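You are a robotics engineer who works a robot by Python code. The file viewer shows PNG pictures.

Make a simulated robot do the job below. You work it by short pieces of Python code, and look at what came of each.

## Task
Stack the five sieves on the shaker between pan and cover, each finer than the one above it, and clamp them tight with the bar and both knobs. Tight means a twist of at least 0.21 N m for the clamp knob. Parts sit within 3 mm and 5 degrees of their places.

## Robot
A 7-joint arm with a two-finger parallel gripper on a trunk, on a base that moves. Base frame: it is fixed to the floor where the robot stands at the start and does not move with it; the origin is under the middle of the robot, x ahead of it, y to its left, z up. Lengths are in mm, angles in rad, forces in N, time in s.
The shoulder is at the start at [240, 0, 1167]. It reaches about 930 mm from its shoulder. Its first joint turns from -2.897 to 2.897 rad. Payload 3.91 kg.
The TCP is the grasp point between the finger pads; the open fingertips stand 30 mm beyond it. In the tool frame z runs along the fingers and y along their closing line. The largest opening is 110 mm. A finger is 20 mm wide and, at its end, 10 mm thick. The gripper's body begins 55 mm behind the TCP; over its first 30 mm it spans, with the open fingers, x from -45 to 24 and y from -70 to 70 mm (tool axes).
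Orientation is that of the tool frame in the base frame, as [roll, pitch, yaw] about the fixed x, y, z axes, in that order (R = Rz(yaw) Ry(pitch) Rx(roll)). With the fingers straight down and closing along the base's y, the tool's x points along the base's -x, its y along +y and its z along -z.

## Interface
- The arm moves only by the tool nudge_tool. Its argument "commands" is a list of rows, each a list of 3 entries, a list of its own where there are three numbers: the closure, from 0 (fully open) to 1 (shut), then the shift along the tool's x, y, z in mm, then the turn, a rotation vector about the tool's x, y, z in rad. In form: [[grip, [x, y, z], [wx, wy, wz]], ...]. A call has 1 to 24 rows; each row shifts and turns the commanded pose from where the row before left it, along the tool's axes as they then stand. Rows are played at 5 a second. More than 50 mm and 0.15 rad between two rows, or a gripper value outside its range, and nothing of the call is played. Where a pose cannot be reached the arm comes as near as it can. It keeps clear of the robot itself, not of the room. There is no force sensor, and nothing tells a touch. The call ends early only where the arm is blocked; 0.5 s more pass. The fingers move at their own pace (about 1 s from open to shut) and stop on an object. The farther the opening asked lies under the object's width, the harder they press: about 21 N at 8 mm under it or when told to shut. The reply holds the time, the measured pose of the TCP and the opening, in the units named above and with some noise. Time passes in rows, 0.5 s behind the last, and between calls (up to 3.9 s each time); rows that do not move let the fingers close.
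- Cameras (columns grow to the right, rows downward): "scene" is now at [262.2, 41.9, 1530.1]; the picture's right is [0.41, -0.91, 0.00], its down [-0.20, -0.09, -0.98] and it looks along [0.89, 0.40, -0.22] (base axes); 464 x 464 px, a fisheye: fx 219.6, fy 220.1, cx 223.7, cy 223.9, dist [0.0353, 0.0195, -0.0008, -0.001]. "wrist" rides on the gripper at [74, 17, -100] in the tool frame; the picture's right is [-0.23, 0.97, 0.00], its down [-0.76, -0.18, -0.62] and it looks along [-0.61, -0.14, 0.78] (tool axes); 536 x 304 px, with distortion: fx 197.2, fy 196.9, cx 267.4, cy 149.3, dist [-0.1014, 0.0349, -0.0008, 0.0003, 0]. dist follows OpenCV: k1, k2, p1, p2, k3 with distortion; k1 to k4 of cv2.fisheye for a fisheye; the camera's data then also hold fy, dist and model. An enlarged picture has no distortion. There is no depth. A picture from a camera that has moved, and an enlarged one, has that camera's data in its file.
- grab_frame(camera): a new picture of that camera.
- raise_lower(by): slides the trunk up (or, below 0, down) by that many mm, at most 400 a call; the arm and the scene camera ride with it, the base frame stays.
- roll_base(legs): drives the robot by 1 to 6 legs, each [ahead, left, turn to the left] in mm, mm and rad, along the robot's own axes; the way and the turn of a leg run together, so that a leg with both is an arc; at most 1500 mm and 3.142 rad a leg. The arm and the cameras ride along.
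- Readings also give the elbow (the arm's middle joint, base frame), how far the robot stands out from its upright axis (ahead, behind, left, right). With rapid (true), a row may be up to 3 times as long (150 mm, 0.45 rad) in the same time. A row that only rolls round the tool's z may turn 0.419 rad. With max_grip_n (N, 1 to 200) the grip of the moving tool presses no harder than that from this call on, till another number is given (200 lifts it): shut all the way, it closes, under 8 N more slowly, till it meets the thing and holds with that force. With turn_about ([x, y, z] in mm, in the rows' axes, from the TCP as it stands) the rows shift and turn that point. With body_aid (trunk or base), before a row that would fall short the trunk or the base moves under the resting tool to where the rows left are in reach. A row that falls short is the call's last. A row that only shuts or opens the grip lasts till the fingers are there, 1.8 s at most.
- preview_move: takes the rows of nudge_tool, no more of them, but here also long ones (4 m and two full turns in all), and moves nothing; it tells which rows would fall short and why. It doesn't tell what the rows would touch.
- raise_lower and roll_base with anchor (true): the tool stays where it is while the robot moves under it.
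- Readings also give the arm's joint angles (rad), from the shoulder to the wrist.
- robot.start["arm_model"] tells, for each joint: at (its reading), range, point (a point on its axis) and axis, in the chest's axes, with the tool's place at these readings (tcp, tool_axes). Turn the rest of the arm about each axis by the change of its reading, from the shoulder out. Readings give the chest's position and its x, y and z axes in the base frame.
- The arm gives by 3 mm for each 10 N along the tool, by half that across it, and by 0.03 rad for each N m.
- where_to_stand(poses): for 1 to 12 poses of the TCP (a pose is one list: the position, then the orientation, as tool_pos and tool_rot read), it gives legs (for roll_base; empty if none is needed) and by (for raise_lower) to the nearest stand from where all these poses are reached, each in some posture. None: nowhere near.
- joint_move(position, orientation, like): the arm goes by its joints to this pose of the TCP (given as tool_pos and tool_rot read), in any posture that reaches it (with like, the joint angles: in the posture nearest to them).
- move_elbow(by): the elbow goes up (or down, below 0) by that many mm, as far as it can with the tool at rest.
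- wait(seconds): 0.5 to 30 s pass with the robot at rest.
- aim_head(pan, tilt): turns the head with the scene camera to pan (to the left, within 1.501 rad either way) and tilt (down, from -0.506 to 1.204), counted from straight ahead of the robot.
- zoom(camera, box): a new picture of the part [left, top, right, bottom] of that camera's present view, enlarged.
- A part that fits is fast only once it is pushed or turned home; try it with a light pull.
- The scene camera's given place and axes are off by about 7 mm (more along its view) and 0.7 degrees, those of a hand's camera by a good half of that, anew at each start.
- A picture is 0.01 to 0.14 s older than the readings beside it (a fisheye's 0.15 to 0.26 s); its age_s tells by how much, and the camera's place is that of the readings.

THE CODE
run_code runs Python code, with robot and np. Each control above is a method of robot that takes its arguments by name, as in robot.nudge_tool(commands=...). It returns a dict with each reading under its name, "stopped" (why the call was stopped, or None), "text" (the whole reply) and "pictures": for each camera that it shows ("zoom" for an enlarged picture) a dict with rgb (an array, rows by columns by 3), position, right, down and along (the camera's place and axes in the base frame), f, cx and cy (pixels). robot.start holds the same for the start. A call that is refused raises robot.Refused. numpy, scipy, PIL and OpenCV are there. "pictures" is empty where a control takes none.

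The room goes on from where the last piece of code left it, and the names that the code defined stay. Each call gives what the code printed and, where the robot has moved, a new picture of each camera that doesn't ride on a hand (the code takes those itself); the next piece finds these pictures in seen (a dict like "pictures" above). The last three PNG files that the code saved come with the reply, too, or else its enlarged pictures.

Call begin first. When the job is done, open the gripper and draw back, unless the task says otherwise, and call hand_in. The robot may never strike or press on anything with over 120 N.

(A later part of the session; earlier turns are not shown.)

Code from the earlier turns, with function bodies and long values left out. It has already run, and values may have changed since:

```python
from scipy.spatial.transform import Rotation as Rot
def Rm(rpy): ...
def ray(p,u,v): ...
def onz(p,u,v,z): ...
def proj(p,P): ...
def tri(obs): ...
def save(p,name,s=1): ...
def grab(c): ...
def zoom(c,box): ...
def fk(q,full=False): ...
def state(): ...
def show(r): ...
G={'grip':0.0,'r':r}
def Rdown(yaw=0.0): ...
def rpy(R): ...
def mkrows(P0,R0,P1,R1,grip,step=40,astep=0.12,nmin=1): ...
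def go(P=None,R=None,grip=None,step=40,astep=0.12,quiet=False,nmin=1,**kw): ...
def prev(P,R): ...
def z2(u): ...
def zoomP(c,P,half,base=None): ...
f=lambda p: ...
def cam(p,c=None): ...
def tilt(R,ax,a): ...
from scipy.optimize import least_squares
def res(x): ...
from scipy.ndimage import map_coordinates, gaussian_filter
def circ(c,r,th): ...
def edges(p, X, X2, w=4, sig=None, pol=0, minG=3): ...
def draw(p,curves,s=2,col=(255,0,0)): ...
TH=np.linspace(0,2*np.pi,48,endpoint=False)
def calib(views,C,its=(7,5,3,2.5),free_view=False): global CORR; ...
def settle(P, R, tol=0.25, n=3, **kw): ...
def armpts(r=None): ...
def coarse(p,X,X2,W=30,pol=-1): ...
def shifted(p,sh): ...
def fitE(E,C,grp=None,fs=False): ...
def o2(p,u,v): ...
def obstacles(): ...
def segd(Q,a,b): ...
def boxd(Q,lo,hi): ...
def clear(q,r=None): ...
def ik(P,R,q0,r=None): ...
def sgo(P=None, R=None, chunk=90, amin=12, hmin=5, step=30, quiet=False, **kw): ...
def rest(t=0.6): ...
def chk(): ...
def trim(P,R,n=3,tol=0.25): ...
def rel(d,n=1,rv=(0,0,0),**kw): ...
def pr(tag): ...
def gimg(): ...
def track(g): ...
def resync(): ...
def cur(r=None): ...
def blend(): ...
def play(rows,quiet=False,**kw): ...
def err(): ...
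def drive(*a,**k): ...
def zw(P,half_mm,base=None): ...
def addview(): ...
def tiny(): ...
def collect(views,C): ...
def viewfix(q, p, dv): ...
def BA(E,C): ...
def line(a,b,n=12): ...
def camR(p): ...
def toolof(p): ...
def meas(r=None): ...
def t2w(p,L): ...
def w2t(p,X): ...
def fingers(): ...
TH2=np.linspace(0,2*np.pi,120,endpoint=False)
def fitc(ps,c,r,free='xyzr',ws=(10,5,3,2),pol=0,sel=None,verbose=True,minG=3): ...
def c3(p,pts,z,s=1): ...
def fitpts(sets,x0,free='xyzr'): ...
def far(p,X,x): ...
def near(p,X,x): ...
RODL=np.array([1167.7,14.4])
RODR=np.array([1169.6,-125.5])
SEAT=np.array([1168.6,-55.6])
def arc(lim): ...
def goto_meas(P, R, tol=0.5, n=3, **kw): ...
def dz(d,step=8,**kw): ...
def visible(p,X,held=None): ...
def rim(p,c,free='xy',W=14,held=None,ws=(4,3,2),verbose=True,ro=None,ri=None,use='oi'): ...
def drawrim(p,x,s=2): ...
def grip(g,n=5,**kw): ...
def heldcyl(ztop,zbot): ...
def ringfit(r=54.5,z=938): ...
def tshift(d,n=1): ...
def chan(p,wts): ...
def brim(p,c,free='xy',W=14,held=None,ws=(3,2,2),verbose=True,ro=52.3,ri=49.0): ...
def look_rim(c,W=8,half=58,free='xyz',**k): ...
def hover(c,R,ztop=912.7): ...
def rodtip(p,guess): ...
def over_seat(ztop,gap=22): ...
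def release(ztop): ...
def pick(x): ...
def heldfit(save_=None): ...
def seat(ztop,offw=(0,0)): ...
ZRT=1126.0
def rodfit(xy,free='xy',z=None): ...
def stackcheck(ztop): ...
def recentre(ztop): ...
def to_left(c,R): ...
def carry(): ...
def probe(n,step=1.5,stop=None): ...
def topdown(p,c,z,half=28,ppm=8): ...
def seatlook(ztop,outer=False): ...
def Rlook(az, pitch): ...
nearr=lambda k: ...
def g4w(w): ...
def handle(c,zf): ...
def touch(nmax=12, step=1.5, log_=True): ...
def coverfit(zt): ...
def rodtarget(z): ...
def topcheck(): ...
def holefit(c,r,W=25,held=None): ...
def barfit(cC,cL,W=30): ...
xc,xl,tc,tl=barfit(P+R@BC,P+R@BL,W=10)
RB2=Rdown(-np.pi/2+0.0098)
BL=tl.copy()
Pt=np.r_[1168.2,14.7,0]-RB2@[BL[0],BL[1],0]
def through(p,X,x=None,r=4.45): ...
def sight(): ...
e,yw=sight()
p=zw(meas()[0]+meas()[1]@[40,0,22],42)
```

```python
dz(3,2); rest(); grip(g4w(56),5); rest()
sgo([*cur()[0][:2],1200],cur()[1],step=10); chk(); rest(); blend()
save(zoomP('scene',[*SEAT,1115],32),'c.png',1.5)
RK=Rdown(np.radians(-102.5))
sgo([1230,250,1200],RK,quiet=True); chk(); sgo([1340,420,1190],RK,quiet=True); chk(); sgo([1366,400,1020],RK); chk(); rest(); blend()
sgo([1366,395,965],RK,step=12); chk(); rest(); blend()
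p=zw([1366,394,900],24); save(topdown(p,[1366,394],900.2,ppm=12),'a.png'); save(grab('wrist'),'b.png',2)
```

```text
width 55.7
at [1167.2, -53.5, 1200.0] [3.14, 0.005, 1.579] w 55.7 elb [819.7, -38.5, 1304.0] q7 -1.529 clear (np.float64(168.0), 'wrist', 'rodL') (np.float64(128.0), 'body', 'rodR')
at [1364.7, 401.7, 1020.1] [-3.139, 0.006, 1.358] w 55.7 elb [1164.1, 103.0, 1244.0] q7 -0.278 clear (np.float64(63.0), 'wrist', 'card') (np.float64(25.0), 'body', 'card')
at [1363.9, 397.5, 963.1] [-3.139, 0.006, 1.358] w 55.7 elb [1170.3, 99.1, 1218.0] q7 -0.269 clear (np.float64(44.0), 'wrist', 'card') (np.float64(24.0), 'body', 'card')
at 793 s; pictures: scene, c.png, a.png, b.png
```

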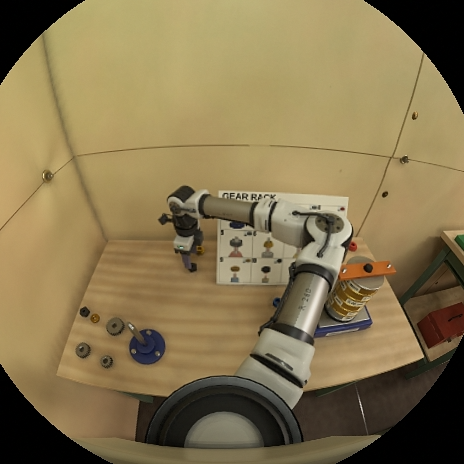

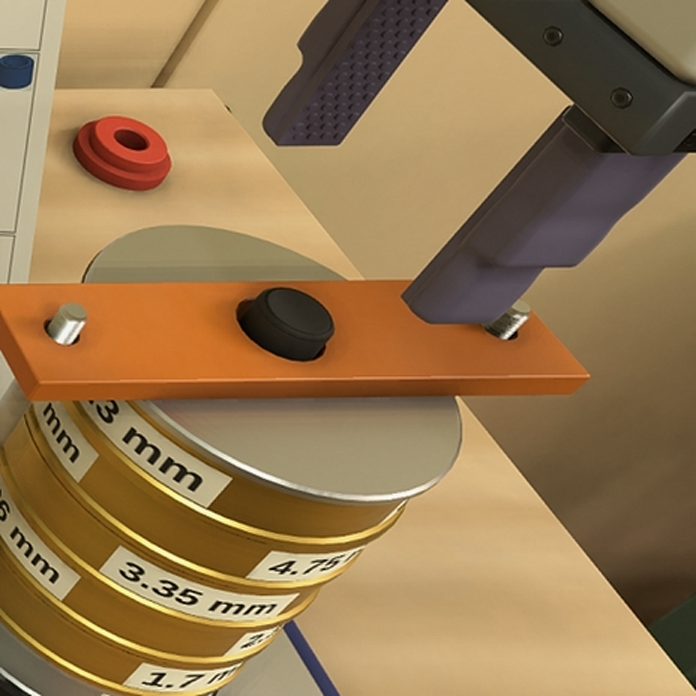

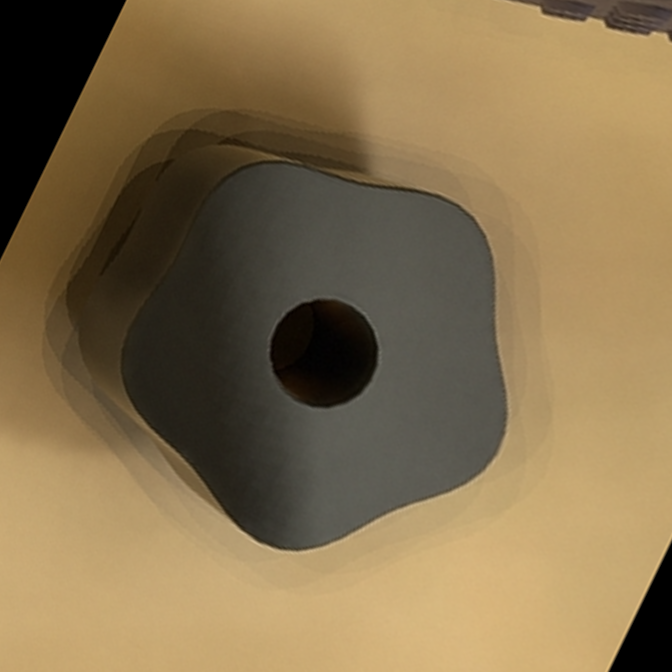

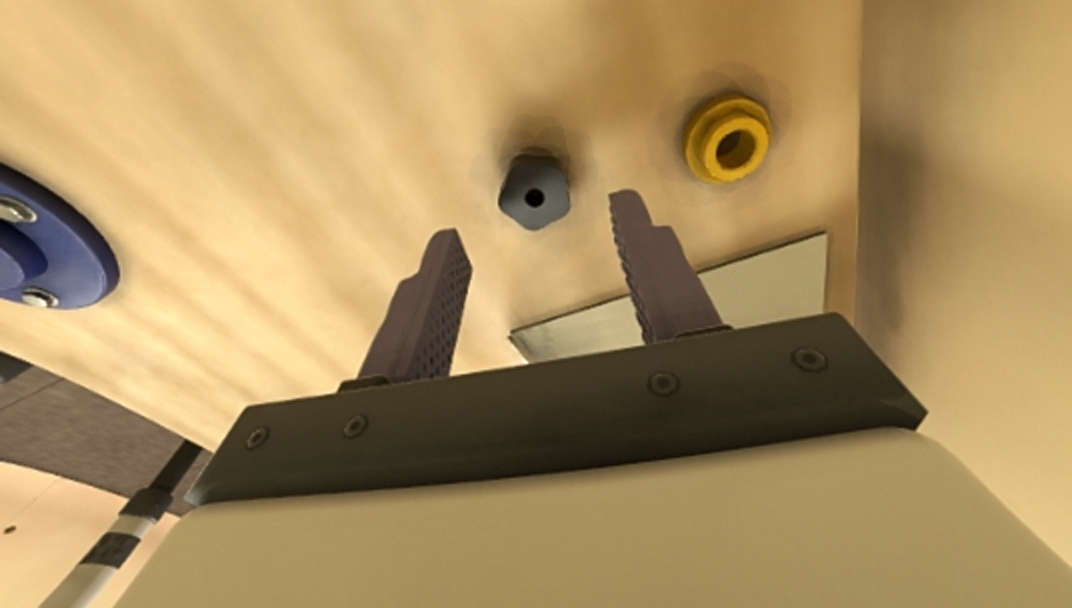

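```python
KR0,KA=15.85,1.05
def lobes(c,ph,th,r0=None,a=None):
    r=(r0 or KR0)+(a or KA)*np.cos(5*(th-ph)); return np.stack([c[0]+r*np.cos(th),c[1]+r*np.sin(th),np.full(len(th),c[2])],1)
def knobfit(c,W=30,freez=False,shape=False,name=None,verbose=True):
    c=np.array(c[:3],float); p=zw(c,21); q=cam(p); vis=lambda X:visible(p,X)
    X=circ(c,4.5,TH); sh,sc=coarse(p,X,circ(c,4.5,TH+.01),W=W,pol=-1); c=onz(q,*(proj(q,c)[0]+sh),c[2])
    h=fitc([p],c,4.5,free='xy',ws=(4,3,2),pol=-1,verbose=False,minG=2); c=h[:3]
    g=gaussian_filter(p['rgb'].astype(np.float32),(1,1,0)); g=g[:,:,0]-g[:,:,2]*0.5
    smp=lambda X: map_coordinates(g,proj(q,X).T[::-1],order=1,mode='nearest')
    phs=np.radians(np.arange(0,72,1.5)); m=vis(circ(c,17,TH2))
    ph=phs[np.argmax([np.clip(abs(smp(lobes(c,f,TH2,KR0+0.5))-smp(lobes(c,f,TH2,KR0-0.5))),0,25)[m].sum() for f in phs])]
    x=np.r_[c,ph,KR0,KA]; idx=[0,1,3]+[2]*freez+[4,5]*shape
    for w in (4,3,2):
        X=lobes(x[:3],x[3],TH2,x[4],x[5]); ok,e,n=edges(p,X,lobes(x[:3],x[3],TH2+.005,x[4],x[5]),w=w,minG=2); ok&=vis(X)
        ok2,e2,n2=edges(p,circ(x[:3],4.5,TH),circ(x[:3],4.5,TH+.01),w=w,pol=-1,minG=2)
        sc=((c-q['position'])@q['along'])/q['f']
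        def res(y):
            z=x.copy(); z[idx]=y
            return np.r_[((proj(q,lobes(z[:3],z[3],TH2[ok],z[4],z[5]))-e[ok])*n[ok]).sum(1),((proj(q,circ(z[:3],4.5,TH[ok2]))-e2[ok2])*n2[ok2]).sum(1)]*sc
        s=least_squares(res,x[idx],loss='cauchy',f_scale=0.15); x[idx]=s.x
    P,R=toolof(p); t=w2t(p,x[:3]); ya=np.arctan2(R[1,1],R[0,1])
    mis=(x[3]-ya+np.pi/10)%(np.pi/5)-np.pi/10      # lobe phase against the closing line
    side=1 if np.cos(5*(ya+mis-x[3]))>0 else -1     # +1: a lobe points at the +y finger
    if verbose: print('knob',x[:3].round(2),'phase',np.degrees(x[3]).round(1),'shape',x[4:].round(2),'tool',t.round(2),'mis deg',np.degrees(mis).round(1),'side',side,'inl',int((abs(s.fun)<.25).sum()),len(s.fun))
    if name: save(draw(p,[lobes(x[:3],x[3],TH2,x[4],x[5]),circ(x[:3],4.5,TH)],2),name)
    return x,t,mis,side
x,t,mis,side=knobfit([1364.6,395,900.2],shape=True,name='a.png'); KR0,KA=x[4],x[5]
def knobpick(x,ZK=900.2):
    for i in range(4):
        x,t,mis,side=knobfit([*x[:2],ZK],W=15); e=np.array([t[0],t[1]+side*1.1])
        if np.linalg.norm(e)<0.9 and abs(mis)<0.02 and abs(t[2]-36)<3: break
        Pc,Rc=cur(); go(Pc+Rc@[*e,t[2]-36],Rot.from_euler('z',mis).as_matrix()@Rc,step=10,quiet=True); chk(); rest()
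    dz(-(t[2]-16.5),5); chk(); rest()
    x,t,mis,side=knobfit([*x[:2],ZK],W=15,name='a.png'); e=np.array([t[0],t[1]+side*1.1])
    if np.linalg.norm(e)>0.8: tshift([*e,0]); rest(); x,t,mis,side=knobfit([*x[:2],ZK],W=15,name='a.png')
    return x
x=knobpick(x); print(meas()[0],clear(G['r']['joint angles']))
```

```text
knob [1364.69  395.15  900.2 ] phase 23.3 shape [15.67  1.16] tool [-0.78 -0.54 63.38] mis deg -0.5 side -1 inl 165 168
knob [1364.69  395.15  900.2 ] phase 23.3 shape [15.67  1.16] tool [-0.78 -0.54 63.38] mis deg -0.5 side -1 inl 166 168
knob [1365.2   395.54  900.2 ] phase 23.4 shape [15.67  1.16] tool [ 2.1   0.97 36.13] mis deg 0.1 side -1 inl 166 168
knob [1364.49  395.52  900.2 ] phase 23.2 shape [15.67  1.16] tool [-1.01  1.09 38.36] mis deg 0.0 side -1 inl 147 166
knob [1366.49  396.18  900.2 ] phase 23.5 shape [15.67  1.16] tool [ 1.08  1.18 33.45] mis deg 0.2 side -1 inl 164 168
knob [1365.68  394.69  900.2 ] phase 23.4 shape [15.67  1.16] tool [-1.62  1.19 21.29] mis deg 0.1 side -1 inl 160 168
knob [1364.79  394.55  900.2 ] phase 23.3 shape [15.67  1.16] tool [ 0.62  0.81 20.9 ] mis deg 0.0 side -1 inl 167 167
[1363.904  394.056  921.103] ((np.float64(34.0), 'wrist', 'card'), (np.float64(26.0), 'body', 'card'))
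at 801 s; pictures: scene, a.png
```

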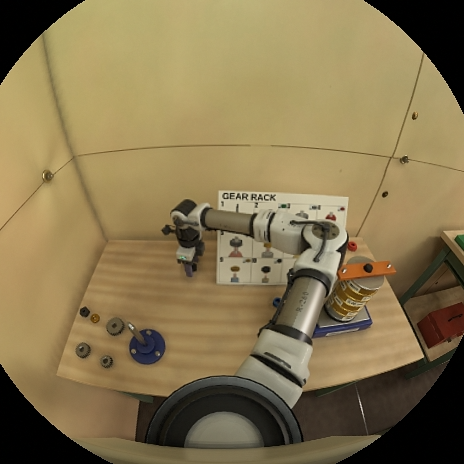

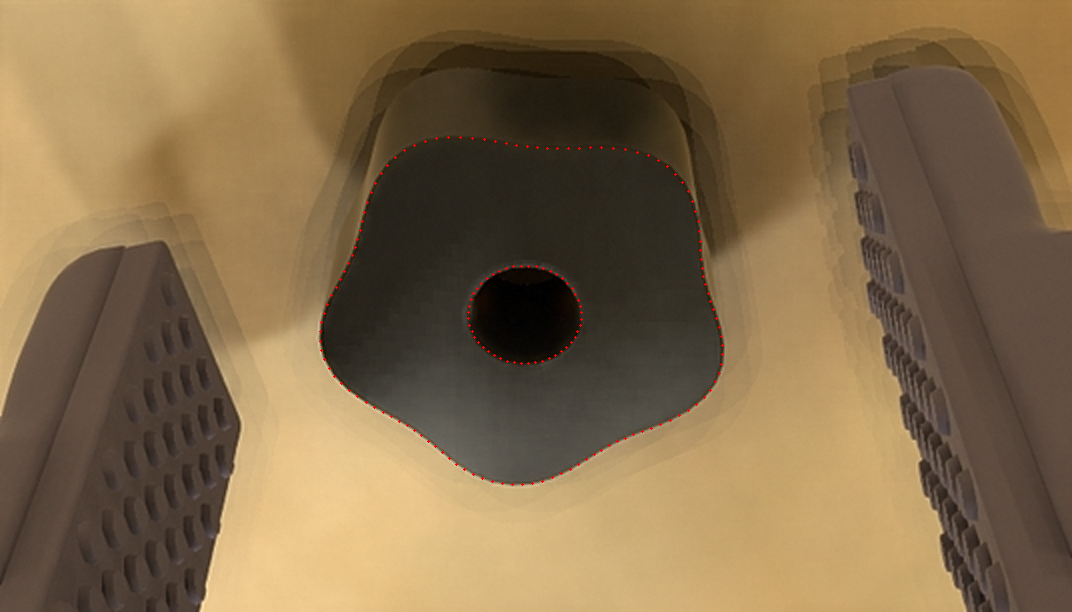

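```python
dz(-4,2); rest(); grip(1.0,6); rest()
x,t,mis,side=knobfit([*x[:2],900.2],W=15); x,t,mis,side=knobfit(x,W=5,freez=True)
dz(30,6); chk(); rest(); blend(); P,R=meas(); print(G['r']['gripper_width'])
x,t,mis,side=knobfit(P+R@t,W=8,freez=True,name='a.png'); KT=t.copy()
sgo([*cur()[0][:2],1020],cur()[1],step=15,quiet=True); chk()
sgo([1320,420,1200],cur()[1],step=25); chk()
sgo([1200,200,1205],Rdown(-0.9),step=25); chk()
```

```text
width 31.9
knob [1365.62  395.53  900.2 ] phase 23.4 shape [15.67  1.16] tool [ 0.27  0.19 17.52] mis deg 0.1 side -1 inl 133 135
knob [1365.9   395.94  900.97] phase 23.4 shape [15.67  1.16] tool [ 0.74  0.36 16.76] mis deg 0.2 side -1 inl 131 134
31.9
knob [1365.54  397.44  930.16] phase 23.5 shape [15.67  1.16] tool [ 0.74  0.36 16.71] mis deg 0.2 side -1 inl 135 135
at [1319.9, 419.3, 1199.2] [-3.138, -0.005, 1.349] w 31.9 elb [1137.8, 113.9, 1331.4] q7 -0.227 clear (np.float64(97.0), 'wrist', 'card') (np.float64(36.0), 'body', 'card')
at [1198.4, 200.4, 1205.6] [-3.141, -0.001, 2.243] w 31.9 elb [944.7, -33.9, 1301.2] q7 -1.414 clear (np.float64(131.0), 'link4', 'rodL') (np.float64(141.0), 'body', 'card')
at 815 s; pictures: scene, a.png
```

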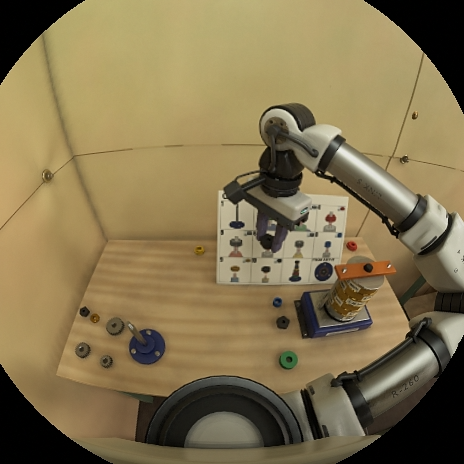

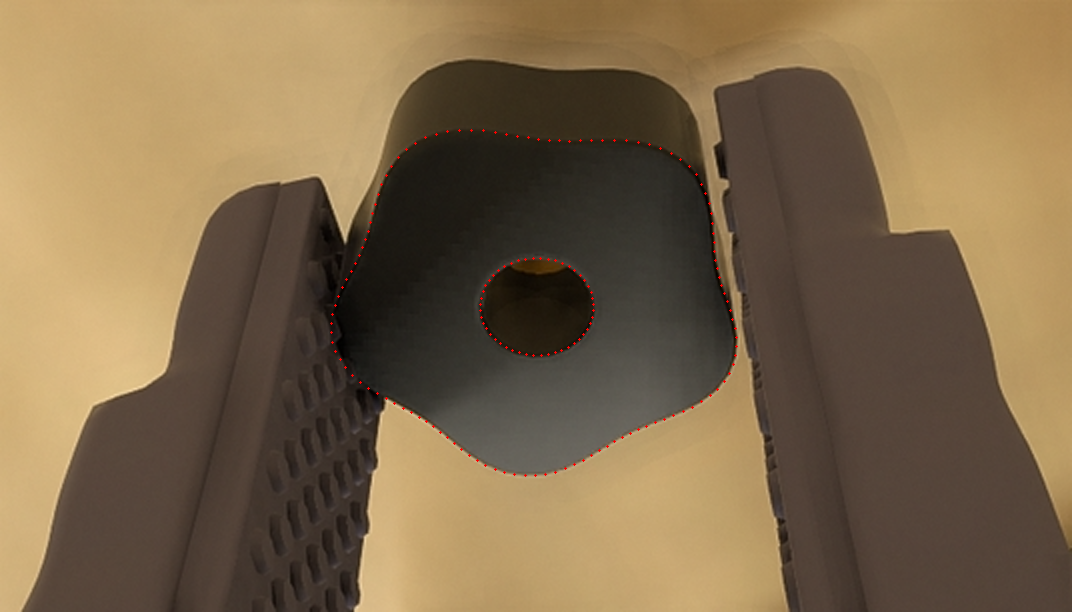

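```python
ZB=1114.4
def heldknob(S): return (np.hypot(S[...,0]-KT[0],S[...,1]-KT[1])<18)&(S[...,2]>KT[2]-1)&(S[...,2]<KT[2]+14)|(np.hypot(S[...,0]-KT[0],S[...,1]-KT[1])<11)&(S[...,2]>KT[2])&(S[...,2]<KT[2]+21)
def barcurves(sgn):
    u=np.r_[(RODL-RODR)/np.linalg.norm(RODL-RODR),0]; v=np.array([u[1],-u[0],0]); c=np.r_[(RODL+RODR)/2,ZB]
    X=[];Tn=[]
    for s in (-1,1):
        for a in np.arange(20,82,1.5): X.append(c+sgn*a*u+s*18.6*v); Tn.append(u)
    for b in np.arange(-16,16.1,1.0): X.append(c+sgn*85*u+b*v); Tn.append(v)
    th=np.linspace(0,2*np.pi,160,endpoint=False); D=circ([c[0],c[1],1105.2],51.2,th); m=(abs((D-c)@v)>26)&((D-c)@u*sgn>-5)
    return np.vstack([X,D[m]]),np.vstack([Tn,np.c_[-np.sin(th),np.cos(th),0*th][m]])
def mapview(rod,sgn):
    pl,l=rodfit(rod); p=zw([rod[0],rod[1]-sgn*12,ZB],42); X,Tn=barcurves(sgn); X=X+np.r_[l[:2]-rod,0]
    ok,e,n=edges(p,X,X+Tn*0.3,w=5,minG=8); ok&=visible(p,X,heldknob)
    Y=np.array([onz(cam(p),*uv,z) for uv,z in zip(e[ok],X[ok,2])])
    print('map pts',len(Y),'dev',np.percentile(np.linalg.norm(Y-X[ok],axis=1),[50,90]).round(2),'rod in tool',w2t(pl,l[:3]).round(2))
    save(np.vstack([draw(p,[Y],2),draw(pl,[circ(l[:3],3,TH)],2)]),'a.png'); return dict(Y=Y,T=Tn[ok],rod=l[:3].copy(),sgn=sgn)
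def locate(M,name='b.png'):
    p=zw([M['rod'][0],M['rod'][1]-M['sgn']*12,ZB],42); q=cam(p); d=np.zeros(3)
    for w in (7,4,2.5):
        X=M['Y']+d; ok,e,n=edges(p,X,X+M['T']*0.3,w=w,minG=8); ok&=visible(p,X,heldknob)
        sc=((M['rod']-q['position'])@q['along'])/q['f']
        s=least_squares(lambda d:np.r_[((proj(q,M['Y'][ok]+d)-e[ok])*n[ok]).sum(1)*sc,d*0.1],d,loss='cauchy',f_scale=0.15); d=s.x
    t=w2t(p,M['rod']+d); print('shift',d.round(2),'inl',int((abs(s.fun)<.2).sum()),len(s.fun),'rod in tool',t.round(2),'off',(t[:2]-KT[:2]).round(2),'gap',(t[2]-KT[2]-20).round(2))
    save(draw(p,[M['Y']+d],2),name); return t
RKL=Rdown(-0.10)
sgo([*RODL,1213],RKL,step=20); chk(); rest(); blend(); print(goto_meas(np.r_[RODL,1213],RKL,tol=1.0),G['r']['joint angles'])
M=mapview(RODL,1); t=locate(M)
```

```text
at [1164.5, 13.0, 1212.7] [-3.141, 0.003, 3.038] w 31.9 elb [831.6, -40.3, 1288.3] q7 -2.775 clear (np.float64(172.0), 'wrist', 'rodL') (np.float64(137.0), 'body', 'rodL')
(array([0.61, 0.11, 1.11]), [0.0024, 0.0027, 0.0]) [1.765, 1.869, -1.107, 1.89, -1.119, 1.894, -2.77]
circle [1168.46   15.06 1126.      3.06] n 111 inl 107 med 0.05
map pts 105 dev [0.59 1.43] rod in tool [-0.36  0.37 88.11]
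shift [ 0.01  0.01 -0.05] inl 105 105 rod in tool [-0.37  0.38 88.16] off [-1.11  0.03] gap 51.45
at 823 s; pictures: scene, a.png, b.png
```

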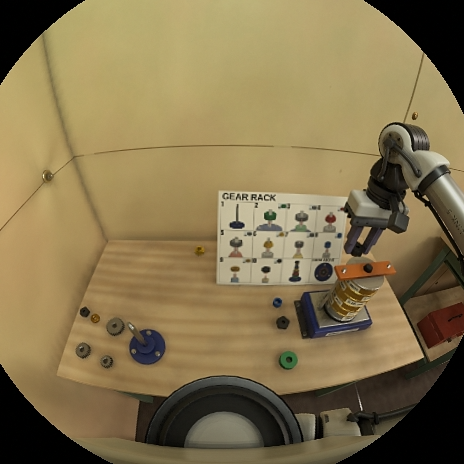

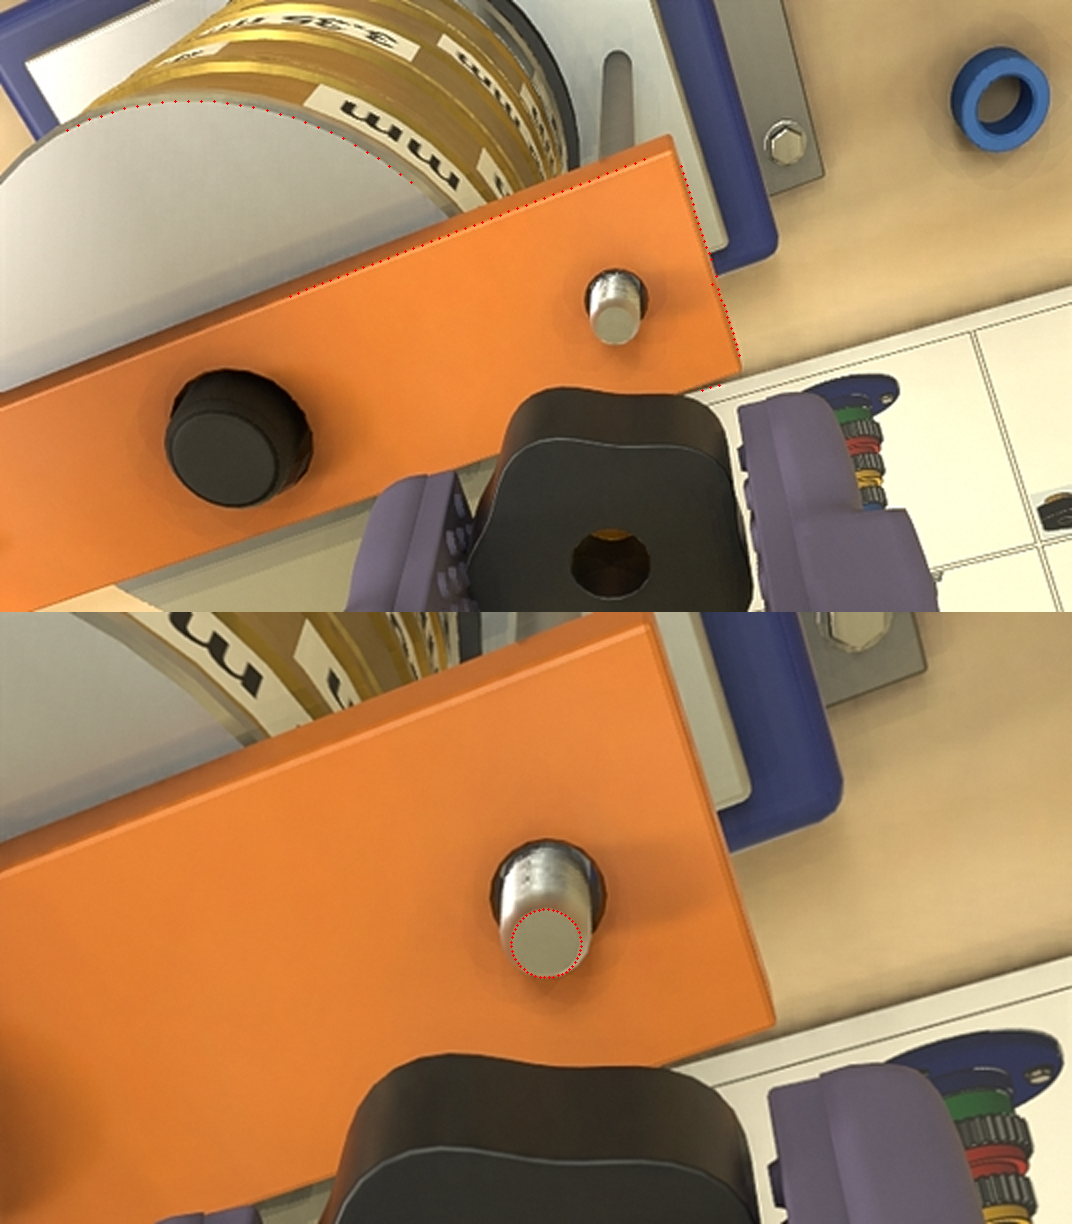

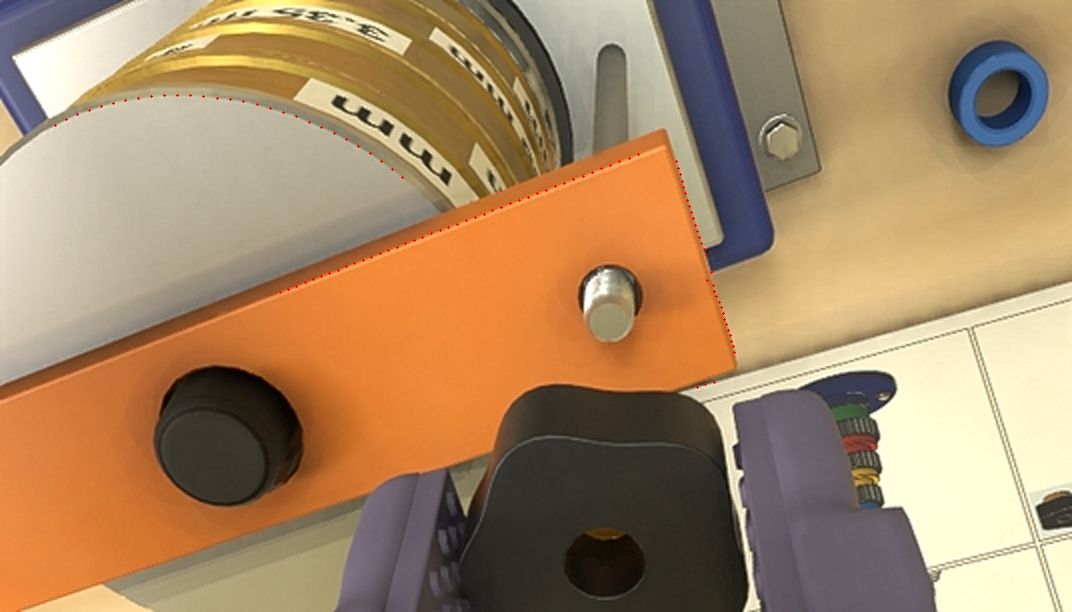

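```python
def set_on(M):
    t=locate(M); tshift([*(t[:2]-KT[:2]),t[2]-KT[2]-20-30],3); chk(); rest(); blend()
    t=locate(M); pl,l=rodfit(M['rod'][:2]); print('direct',w2t(pl,l[:3]).round(2))
    tshift([*(t[:2]-KT[:2]),t[2]-KT[2]-20-3.5],5); chk(); rest(); blend()
    for i in range(6):
        t=locate(M); e=t[:2]-KT[:2]
        if np.linalg.norm(e)<0.55: break
        tshift([*(e*0.8),0]); chk(); rest()
    assert np.linalg.norm(e)<1.1
    touch(12); t=locate(M)
    save(zoomP('scene',[*M['rod'][:2],1128],14),'a.png',2); return t
t=set_on(M)
```

```text
shift [ 0.01  0.01 -0.04] inl 105 105 rod in tool [-0.37  0.39 88.15] off [-1.11  0.03] gap 51.44
shift [0.24 0.18 0.54] inl 96 98 rod in tool [ 1.71 -0.39 66.31] off [ 0.97 -0.74] gap 29.6
circle [1163.4    18.42 1126.      2.75] n 95 inl 92 med 0.1
direct [ 7.31  2.24 66.86]
shift [-1.41 -0.26  0.73] inl 79 86 rod in tool [ 1.07  0.89 41.47] off [0.32 0.53] gap 4.76
shift [-1.38 -0.25  0.75] inl 79 87 rod in tool [ 0.64  0.85 40.94] off [-0.11  0.49] gap 4.23
[1167.7, 1165.7, 1164.3, 1162.7, 1160.0, 1158.4, 1157.8, 1157.9] [1169.966   14.656 1157.865] (array([ 0.9, -0.2,  2.3]), [0.0017, 0.0041, -0.0002])
shift [ 1.07  0.07 -0.19] inl 78 83 rod in tool [ 0.35  0.41 32.06] off [-0.39  0.05] gap -4.65
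at 834 s; pictures: scene, b.png, a.png
```

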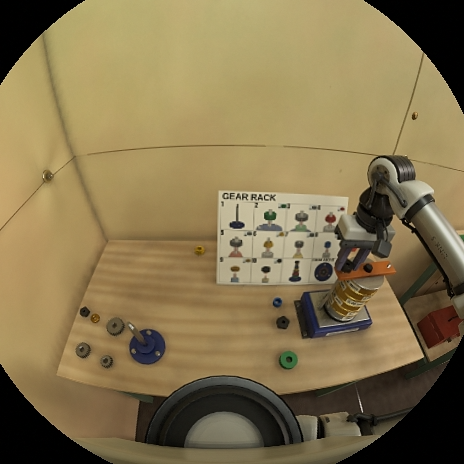

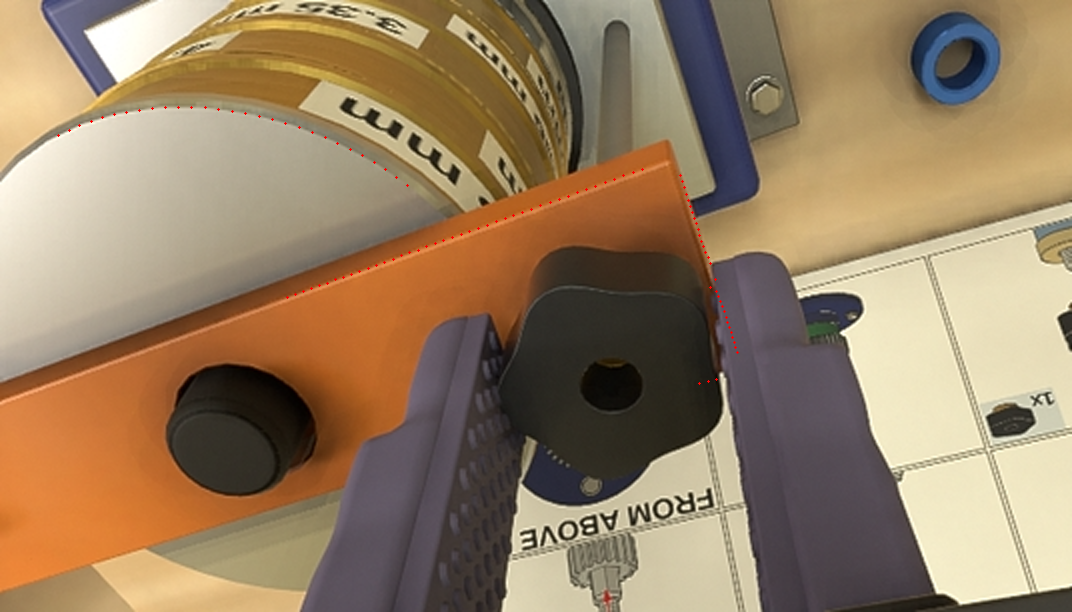

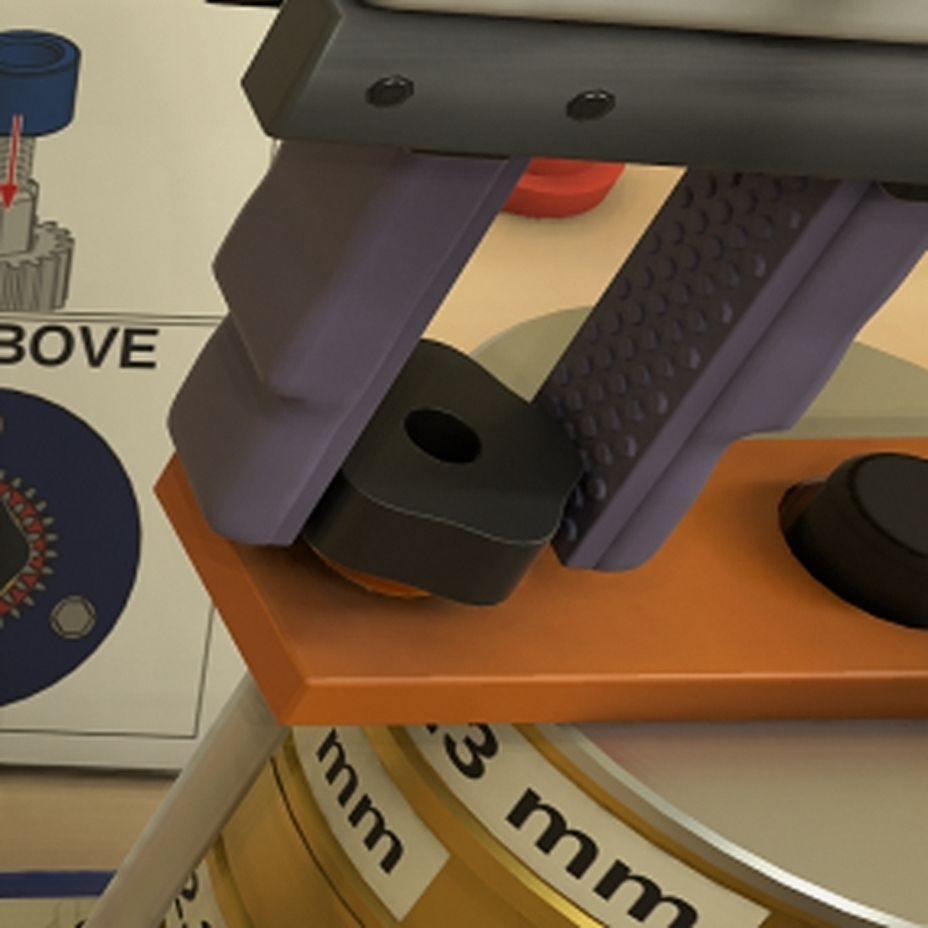

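```python
def yawof(R): return np.arctan2(R[1,0],R[0,0])
def wrap(a): return (a+np.pi)%(2*np.pi)-np.pi
LOG=[]
def status(tag=''):
    P,R=meas(); Pc,Rc=cur(); x,t,mis,side=knobfit(P+R@KT,W=6,freez=True,verbose=False)
    lag=wrap(yawof(R)-yawof(Rc)); r=G['r']
    LOG.append((G.get('turned',0),P[2],lag,mis))
    print(tag,'turned %.2f z %.1f dxy'%(G.get('turned',0),P[2]),(P-Pc).round(1),'yawlag %.4f'%lag,'q7',r['joint angles'][6],'w',r['gripper_width'],'knob',t.round(2),'mis %.1f'%np.degrees(mis))
    return P,lag,mis,t
def turn(a,down=0.0,astep=0.15):
    n=int(np.ceil(abs(a)/astep)); r=play([[G['grip'],[0,0,down/n],[0,0,a/n]]]*n,True,turn_about=[float(KT[0])*0.8,0.0,0.0]); G['turned']=G.get('turned',0)+a
    if not G['bad']: rest(0.5)
G['turned']=0; P,lag0,mis0,t=status()
for i in range(6):
    zl=meas()[0][2]-cur()[0][2]
    turn(0.45,down=float(np.clip(2.8-zl,-0.5,1.0))); chk(); P,lag,mis,t=status()
    if abs(lag-lag0)>0.016 or abs(mis-mis0)>0.04: break
save(zoomP('scene',[*RODL,1128],14),'a.png',2)
```

```text
turned 0.00 z 1157.9 dxy [ 0.9 -0.2  2.3] yawlag -0.0002 q7 -2.754 w 32.0 knob [ 0.1   0.19 18.05] mis -1.2
 turned 0.45 z 1159.2 dxy [-0.4  1.2  4.2] yawlag 0.0031 q7 -2.328 w 32.0 knob [ 0.29  0.2  17.66] mis 0.0
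 turned 0.90 z 1158.4 dxy [-0.3 -0.7  2.8] yawlag -0.0003 q7 -1.908 w 32.0 knob [ 0.28  0.19 17.62] mis 0.2
 turned 1.35 z 1158.9 dxy [-0.6  0.8  3.3] yawlag 0.0072 q7 -1.475 w 32.0 knob [ 0.23  0.16 17.63] mis 0.0
 turned 1.80 z 1157.4 dxy [-0.1 -0.2  1.3] yawlag 0.0011 q7 -1.03 w 32.0 knob [-0.01  0.17 17.97] mis -0.0
 turned 2.25 z 1157.4 dxy [-0.8 -0.2  2.3] yawlag -0.0015 q7 -0.555 w 32.0 knob [ 0.65  0.38 17.06] mis 0.2
 turned 2.70 z 1157.1 dxy [-0.7  0.5  2.4] yawlag -0.0013 q7 -0.105 w 32.0 knob [ 0.04  0.18 17.9 ] mis 0.4
at 843 s; pictures: scene, a.png
```

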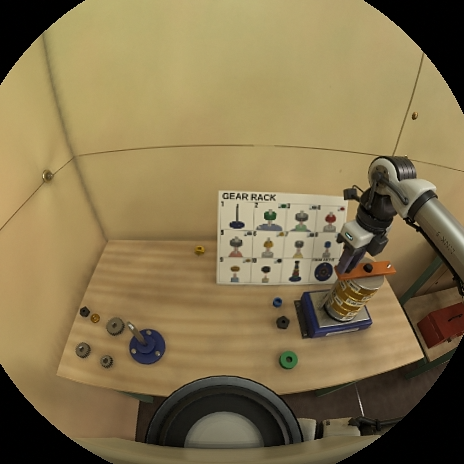

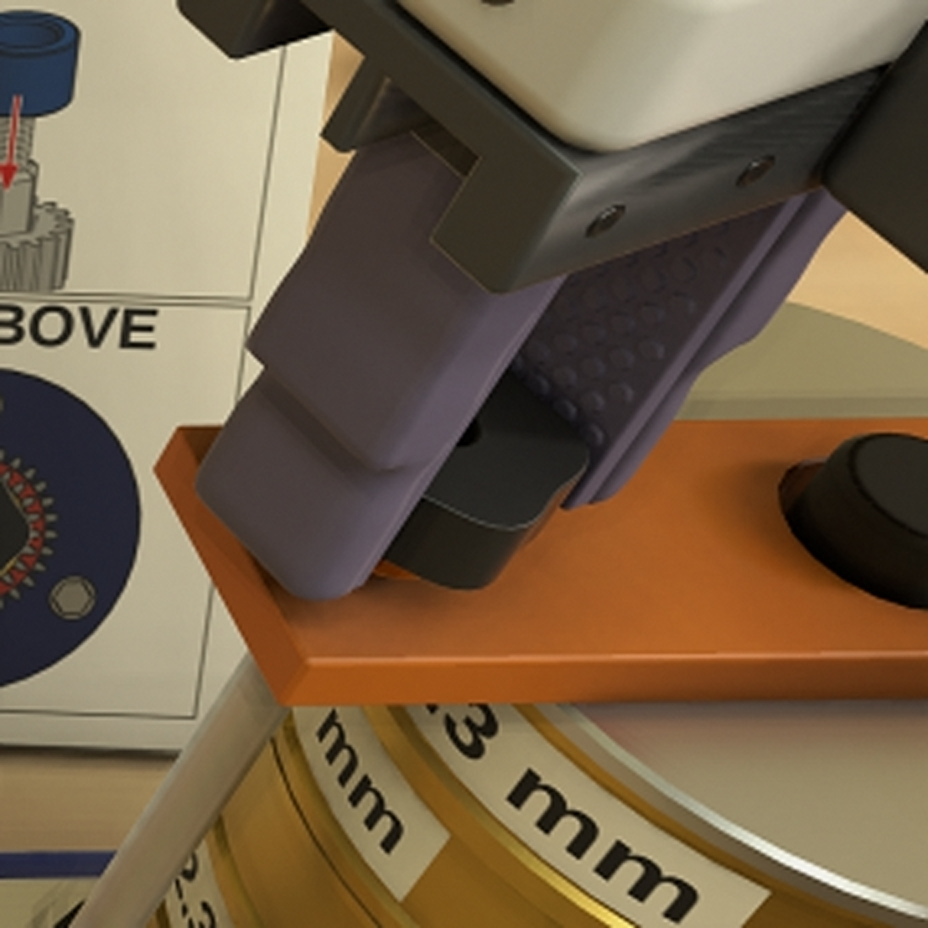

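```python
mis0=0.0
def screw(n=12,a=0.45,lim=0.016):
    for i in range(n):
        room=2.85-G['r']['joint angles'][6]
        if room<0.15: return 'range'
        zl=meas()[0][2]-cur()[0][2]
        turn(min(a,room),down=float(np.clip(0.6*(2.6-zl)+0.15,-0.5,0.8))); chk(); P,lag,mis,t=status()
        if lag>lim or abs(wrap(10*(mis-G['mis0'])))/10>0.04: return 'load'
    return 'n'
G['mis0']=0.0
print(screw())
save(zoomP('scene',[*RODL,1128],14),'a.png',2)
```

```text
turned 3.15 z 1156.5 dxy [-0.2  0.8  2.1] yawlag -0.0020 q7 0.339 w 32.0 knob [ 0.08  0.25 17.76] mis 0.4
 turned 3.60 z 1158.0 dxy [-0.2  0.5  4. ] yawlag -0.0020 q7 0.785 w 32.0 knob [ 0.27  0.34 17.51] mis 0.7
 turned 4.05 z 1158.0 dxy [-0.2 -1.2  3.5] yawlag 0.0026 q7 1.223 w 32.0 knob [ 0.6   0.41 17.08] mis 0.4
 turned 4.50 z 1156.9 dxy [ 1.2 -1.   2. ] yawlag 0.0034 q7 1.682 w 32.0 knob [ 0.57  0.33 17.18] mis 0.2
 turned 4.95 z 1156.7 dxy [-1.4  0.2  2.4] yawlag 0.0044 q7 2.124 w 32.0 knob [-0.2   0.09 18.2 ] mis 0.3
 turned 5.40 z 1156.1 dxy [-0.2 -0.1  2.1] yawlag 0.0014 q7 2.587 w 32.0 knob [ 0.42  0.29 17.38] mis 0.2
 turned 5.66 z 1156.6 dxy [-0.1 -0.7  3. ] yawlag -0.0010 q7 2.845 w 32.0 knob [ 0.37  0.26 17.48] mis 0.2
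range
at 852 s; pictures: scene, a.png
```

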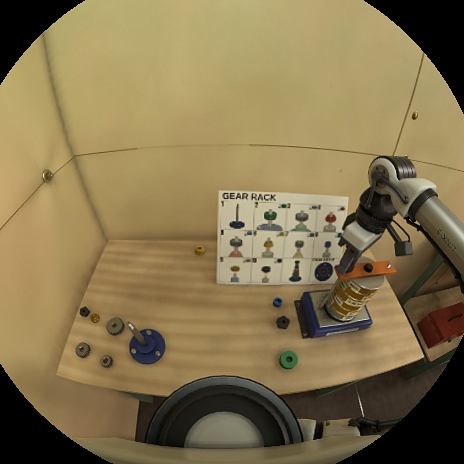

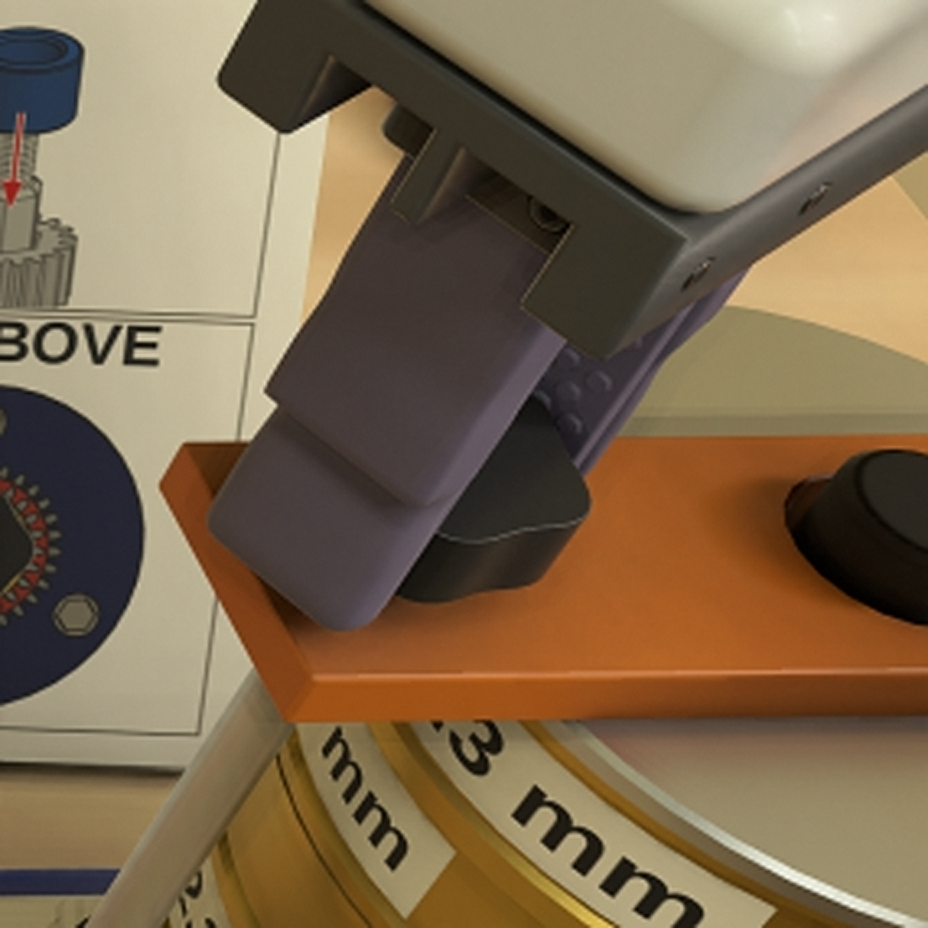

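```python
for d in (3,1.5,1.5): dz(d,2); rest(); status('pull')
dz(-3,2); rest(); status('eased')
```

```text
pull turned 5.66 z 1156.5 dxy [-0.1 -0.7 -0.1] yawlag -0.0007 q7 2.843 w 32.0 knob [ 0.38  0.27 17.47] mis 0.3
pull turned 5.66 z 1156.6 dxy [-0.1 -0.7 -1.5] yawlag -0.0008 q7 2.843 w 32.0 knob [ 0.39  0.27 17.45] mis 0.2
pull turned 5.66 z 1156.6 dxy [-0.  -0.7 -3. ] yawlag -0.0007 q7 2.843 w 32.0 knob [ 0.36  0.27 17.47] mis 0.2
eased turned 5.66 z 1156.6 dxy [-0.  -0.6  0. ] yawlag 0.0003 q7 2.843 w 32.0 knob [ 0.37  0.27 17.46] mis 0.2
at 857 s; pictures: scene, 2384_zoom.png, 2390_zoom.png, 2396_zoom.png
```

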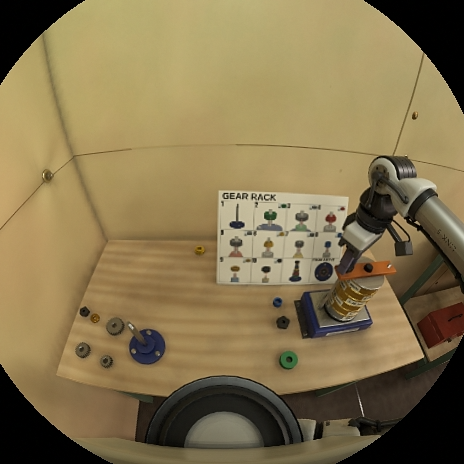

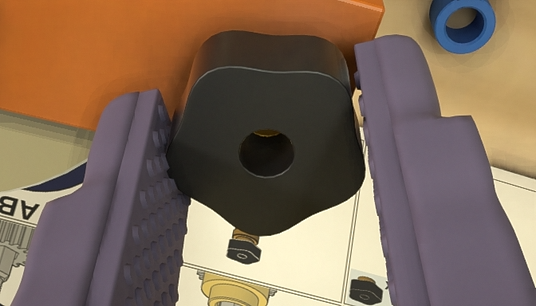

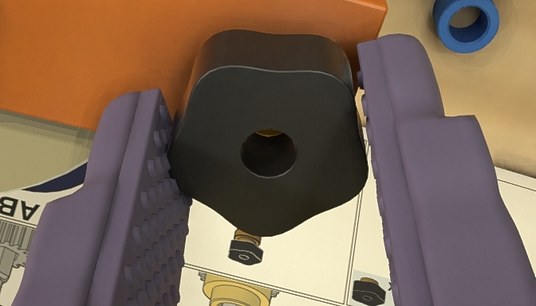

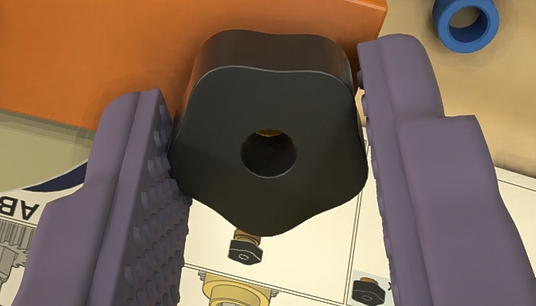

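```python
def regrip(back=None):
    global KT
    zl=meas()[0][2]-cur()[0][2]
    if abs(zl)>0.8: dz(zl,2); rest(0.5)
    ktop=(meas()[0]+meas()[1]@KT)
    grip(g4w(52),5); rest(0.5); assert G['r']['gripper_width']>48
    q7=G['r']['joint angles'][6]; a=-np.floor((q7+2.85)/(np.pi/5))*np.pi/5 if back is None else -back
    n=int(np.ceil(abs(a)/0.38)); play([[G['grip'],[0,0,0],[0,0,a/n]]]*n,True); chk(); rest(); blend()
    return engage(ktop)
def engage(ktop):
    global KT
    for i in range(5):
        x,t,mis,side=knobfit(ktop,W=15,verbose=False); x,t,mis,side=knobfit(x,W=4,freez=True,verbose=False); e=np.array([t[0]-0.3,t[1]-0.25,t[2]-17.3])
        if np.linalg.norm(e[:2])<0.8 and abs(e[2])<1.2: break
        tshift(e*0.85); chk(); rest(0.5)
    assert np.linalg.norm(e)<2.5
    grip(1.0,6); rest(0.5); P,R=meas()
    x,t,mis,side=knobfit(P+R@t,W=8,freez=True,verbose=False); KT=t.copy(); G['mis0']=mis
    print('gripped: top z %.1f'%x[2],'tool',t.round(2),'q7',G['r']['joint angles'][6])
def screw(n=14,a=0.45,lim=0.016,zstop=None):
    for i in range(n):
        room=2.85-G['r']['joint angles'][6]
        if room<0.15: return 'range'
        zl=meas()[0][2]-cur()[0][2]
        turn(min(a,room),down=float(np.clip(0.5*(1.0-zl)+0.15*a/0.45,-0.5,0.7))); chk(); P,lag,mis,t=status()
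        if lag>lim or abs(wrap(10*(mis-G['mis0'])))/10>0.04: return 'load'
        if zstop and np.mean([l[1] for l in LOG[-3:]])-KT[2]<zstop: return 'z'
    return 'n'
regrip(); print(screw(a=0.6,zstop=1135.6))
save(zoomP('scene',[*RODL,1128],14),'a.png',2)
```

```text
width 51.9
width 32.0
gripped: top z 1138.7 tool [-0.13  0.28 17.31] q7 -2.754
 turned 6.26 z 1156.0 dxy [ 0.3 -0.   0.1] yawlag -0.0037 q7 -2.19 w 32.0 knob [-0.19  0.24 17.33] mis 0.1
 turned 6.86 z 1156.4 dxy [-0.7  0.2  1.1] yawlag -0.0012 q7 -1.607 w 32.0 knob [-0.35  0.19 17.46] mis 0.6
 turned 7.46 z 1156.3 dxy [0.6 1.  1.2] yawlag -0.0047 q7 -0.997 w 32.0 knob [-0.67  0.19 17.9 ] mis 0.5
 turned 8.06 z 1157.8 dxy [-0.3 -0.1  2.8] yawlag 0.0026 q7 -0.408 w 32.0 knob [ 0.04  0.37 16.93] mis 0.0
 turned 8.66 z 1156.8 dxy [-0.6  0.1  1.3] yawlag 0.0009 q7 0.204 w 32.0 knob [-0.78  0.23 17.98] mis 0.8
 turned 9.26 z 1155.9 dxy [ 0.9 -0.1  0.4] yawlag 0.0061 q7 0.785 w 32.0 knob [-0.41  0.36 17.45] mis -0.4
 turned 9.86 z 1155.9 dxy [ 1.4 -1.1  0.9] yawlag 0.0037 q7 1.398 w 32.0 knob [-0.02  0.36 17.  ] mis 0.5
 turned 10.46 z 1155.6 dxy [0.4 0.5 0.9] yawlag -0.0009 q7 1.99 w 32.0 knob [-1.08  0.11 18.44] mis 0.6
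 turned 11.06 z 1155.3 dxy [-0.2 -0.7  0.8] yawlag -0.0005 q7 2.597 w 32.0 knob [-0.27  0.26 17.4 ] mis 0.7
 turned 11.32 z 1154.3 dxy [-1.3 -0.5  0.1] yawlag 0.0032 q7 2.841 w 32.0 knob [-0.24  0.25 17.34] mis 0.7
range
at 883 s; pictures: scene, a.png
```

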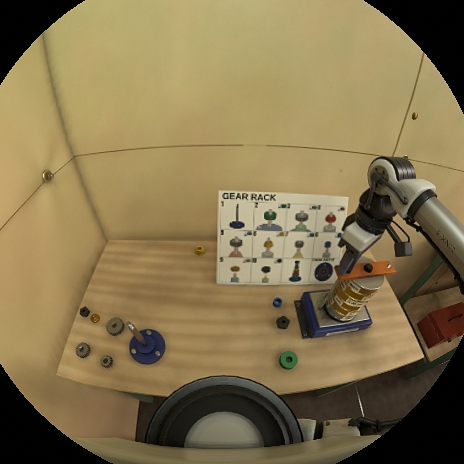

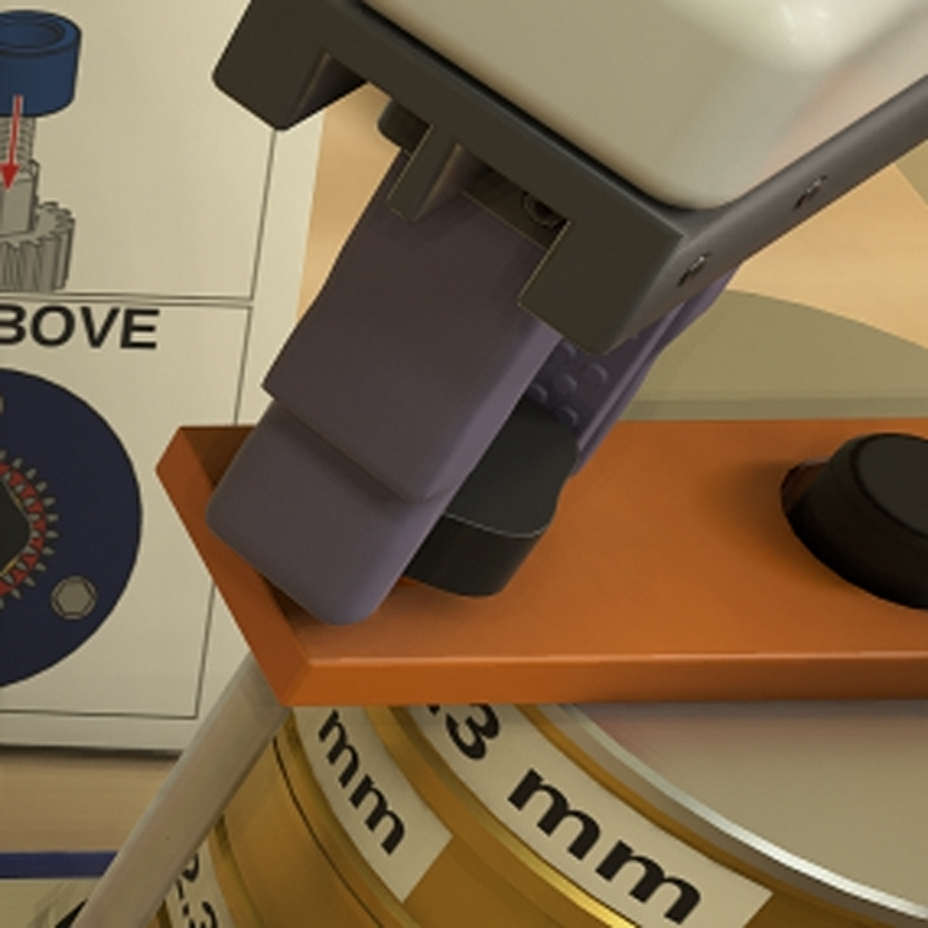

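```python
def letgo():
    zl=meas()[0][2]-cur()[0][2]
    if abs(zl)>0.8: dz(zl,2); rest(0.5)
    grip(g4w(52),5); rest(0.5); assert G['r']['gripper_width']>48
    sgo([*cur()[0][:2],1215],cur()[1],step=10,quiet=True); chk(); rest(); blend()
def roll_to(q7):
    a=q7-G['r']['joint angles'][6]; n=int(np.ceil(abs(a)/0.35)); play([[G['grip'],[0,0,0],[0,0,a/n]]]*n,True); chk(); rest()
letgo(); TL=G['turned']; roll_to(-1.6)
sgo([1200,250,1210],Rdown(-0.7),quiet=True); chk()
sgo([1150,620,1200],Rdown(0.0)); chk(); sgo([960,660,1160],Rdown(0.3)); chk(); rest(); blend()
wv=grab('wrist'); save(wv,'a.png',2); wz=zoom('wrist',[240,0,400,90]); wz['cam']='wrist'; save(wz,'b.png',2)
```

```text
width 52.2
at [1146.4, 620.7, 1200.5] [3.14, -0.001, -3.141] w 52.2 elb [1190.1, 272.8, 1327.7] q7 -1.354 clear (np.float64(121.0), 'fore', 'wallL') (np.float64(97.0), 'body', 'wallL')
at [954.6, 660.6, 1158.3] [-3.141, 0.003, -2.843] w 52.2 elb [1185.5, 384.6, 1319.6] q7 -1.082 clear (np.float64(82.0), 'wrist', 'wallL') (np.float64(48.0), 'body', 'wallL')
at 903 s; pictures: scene, a.png, b.png
```

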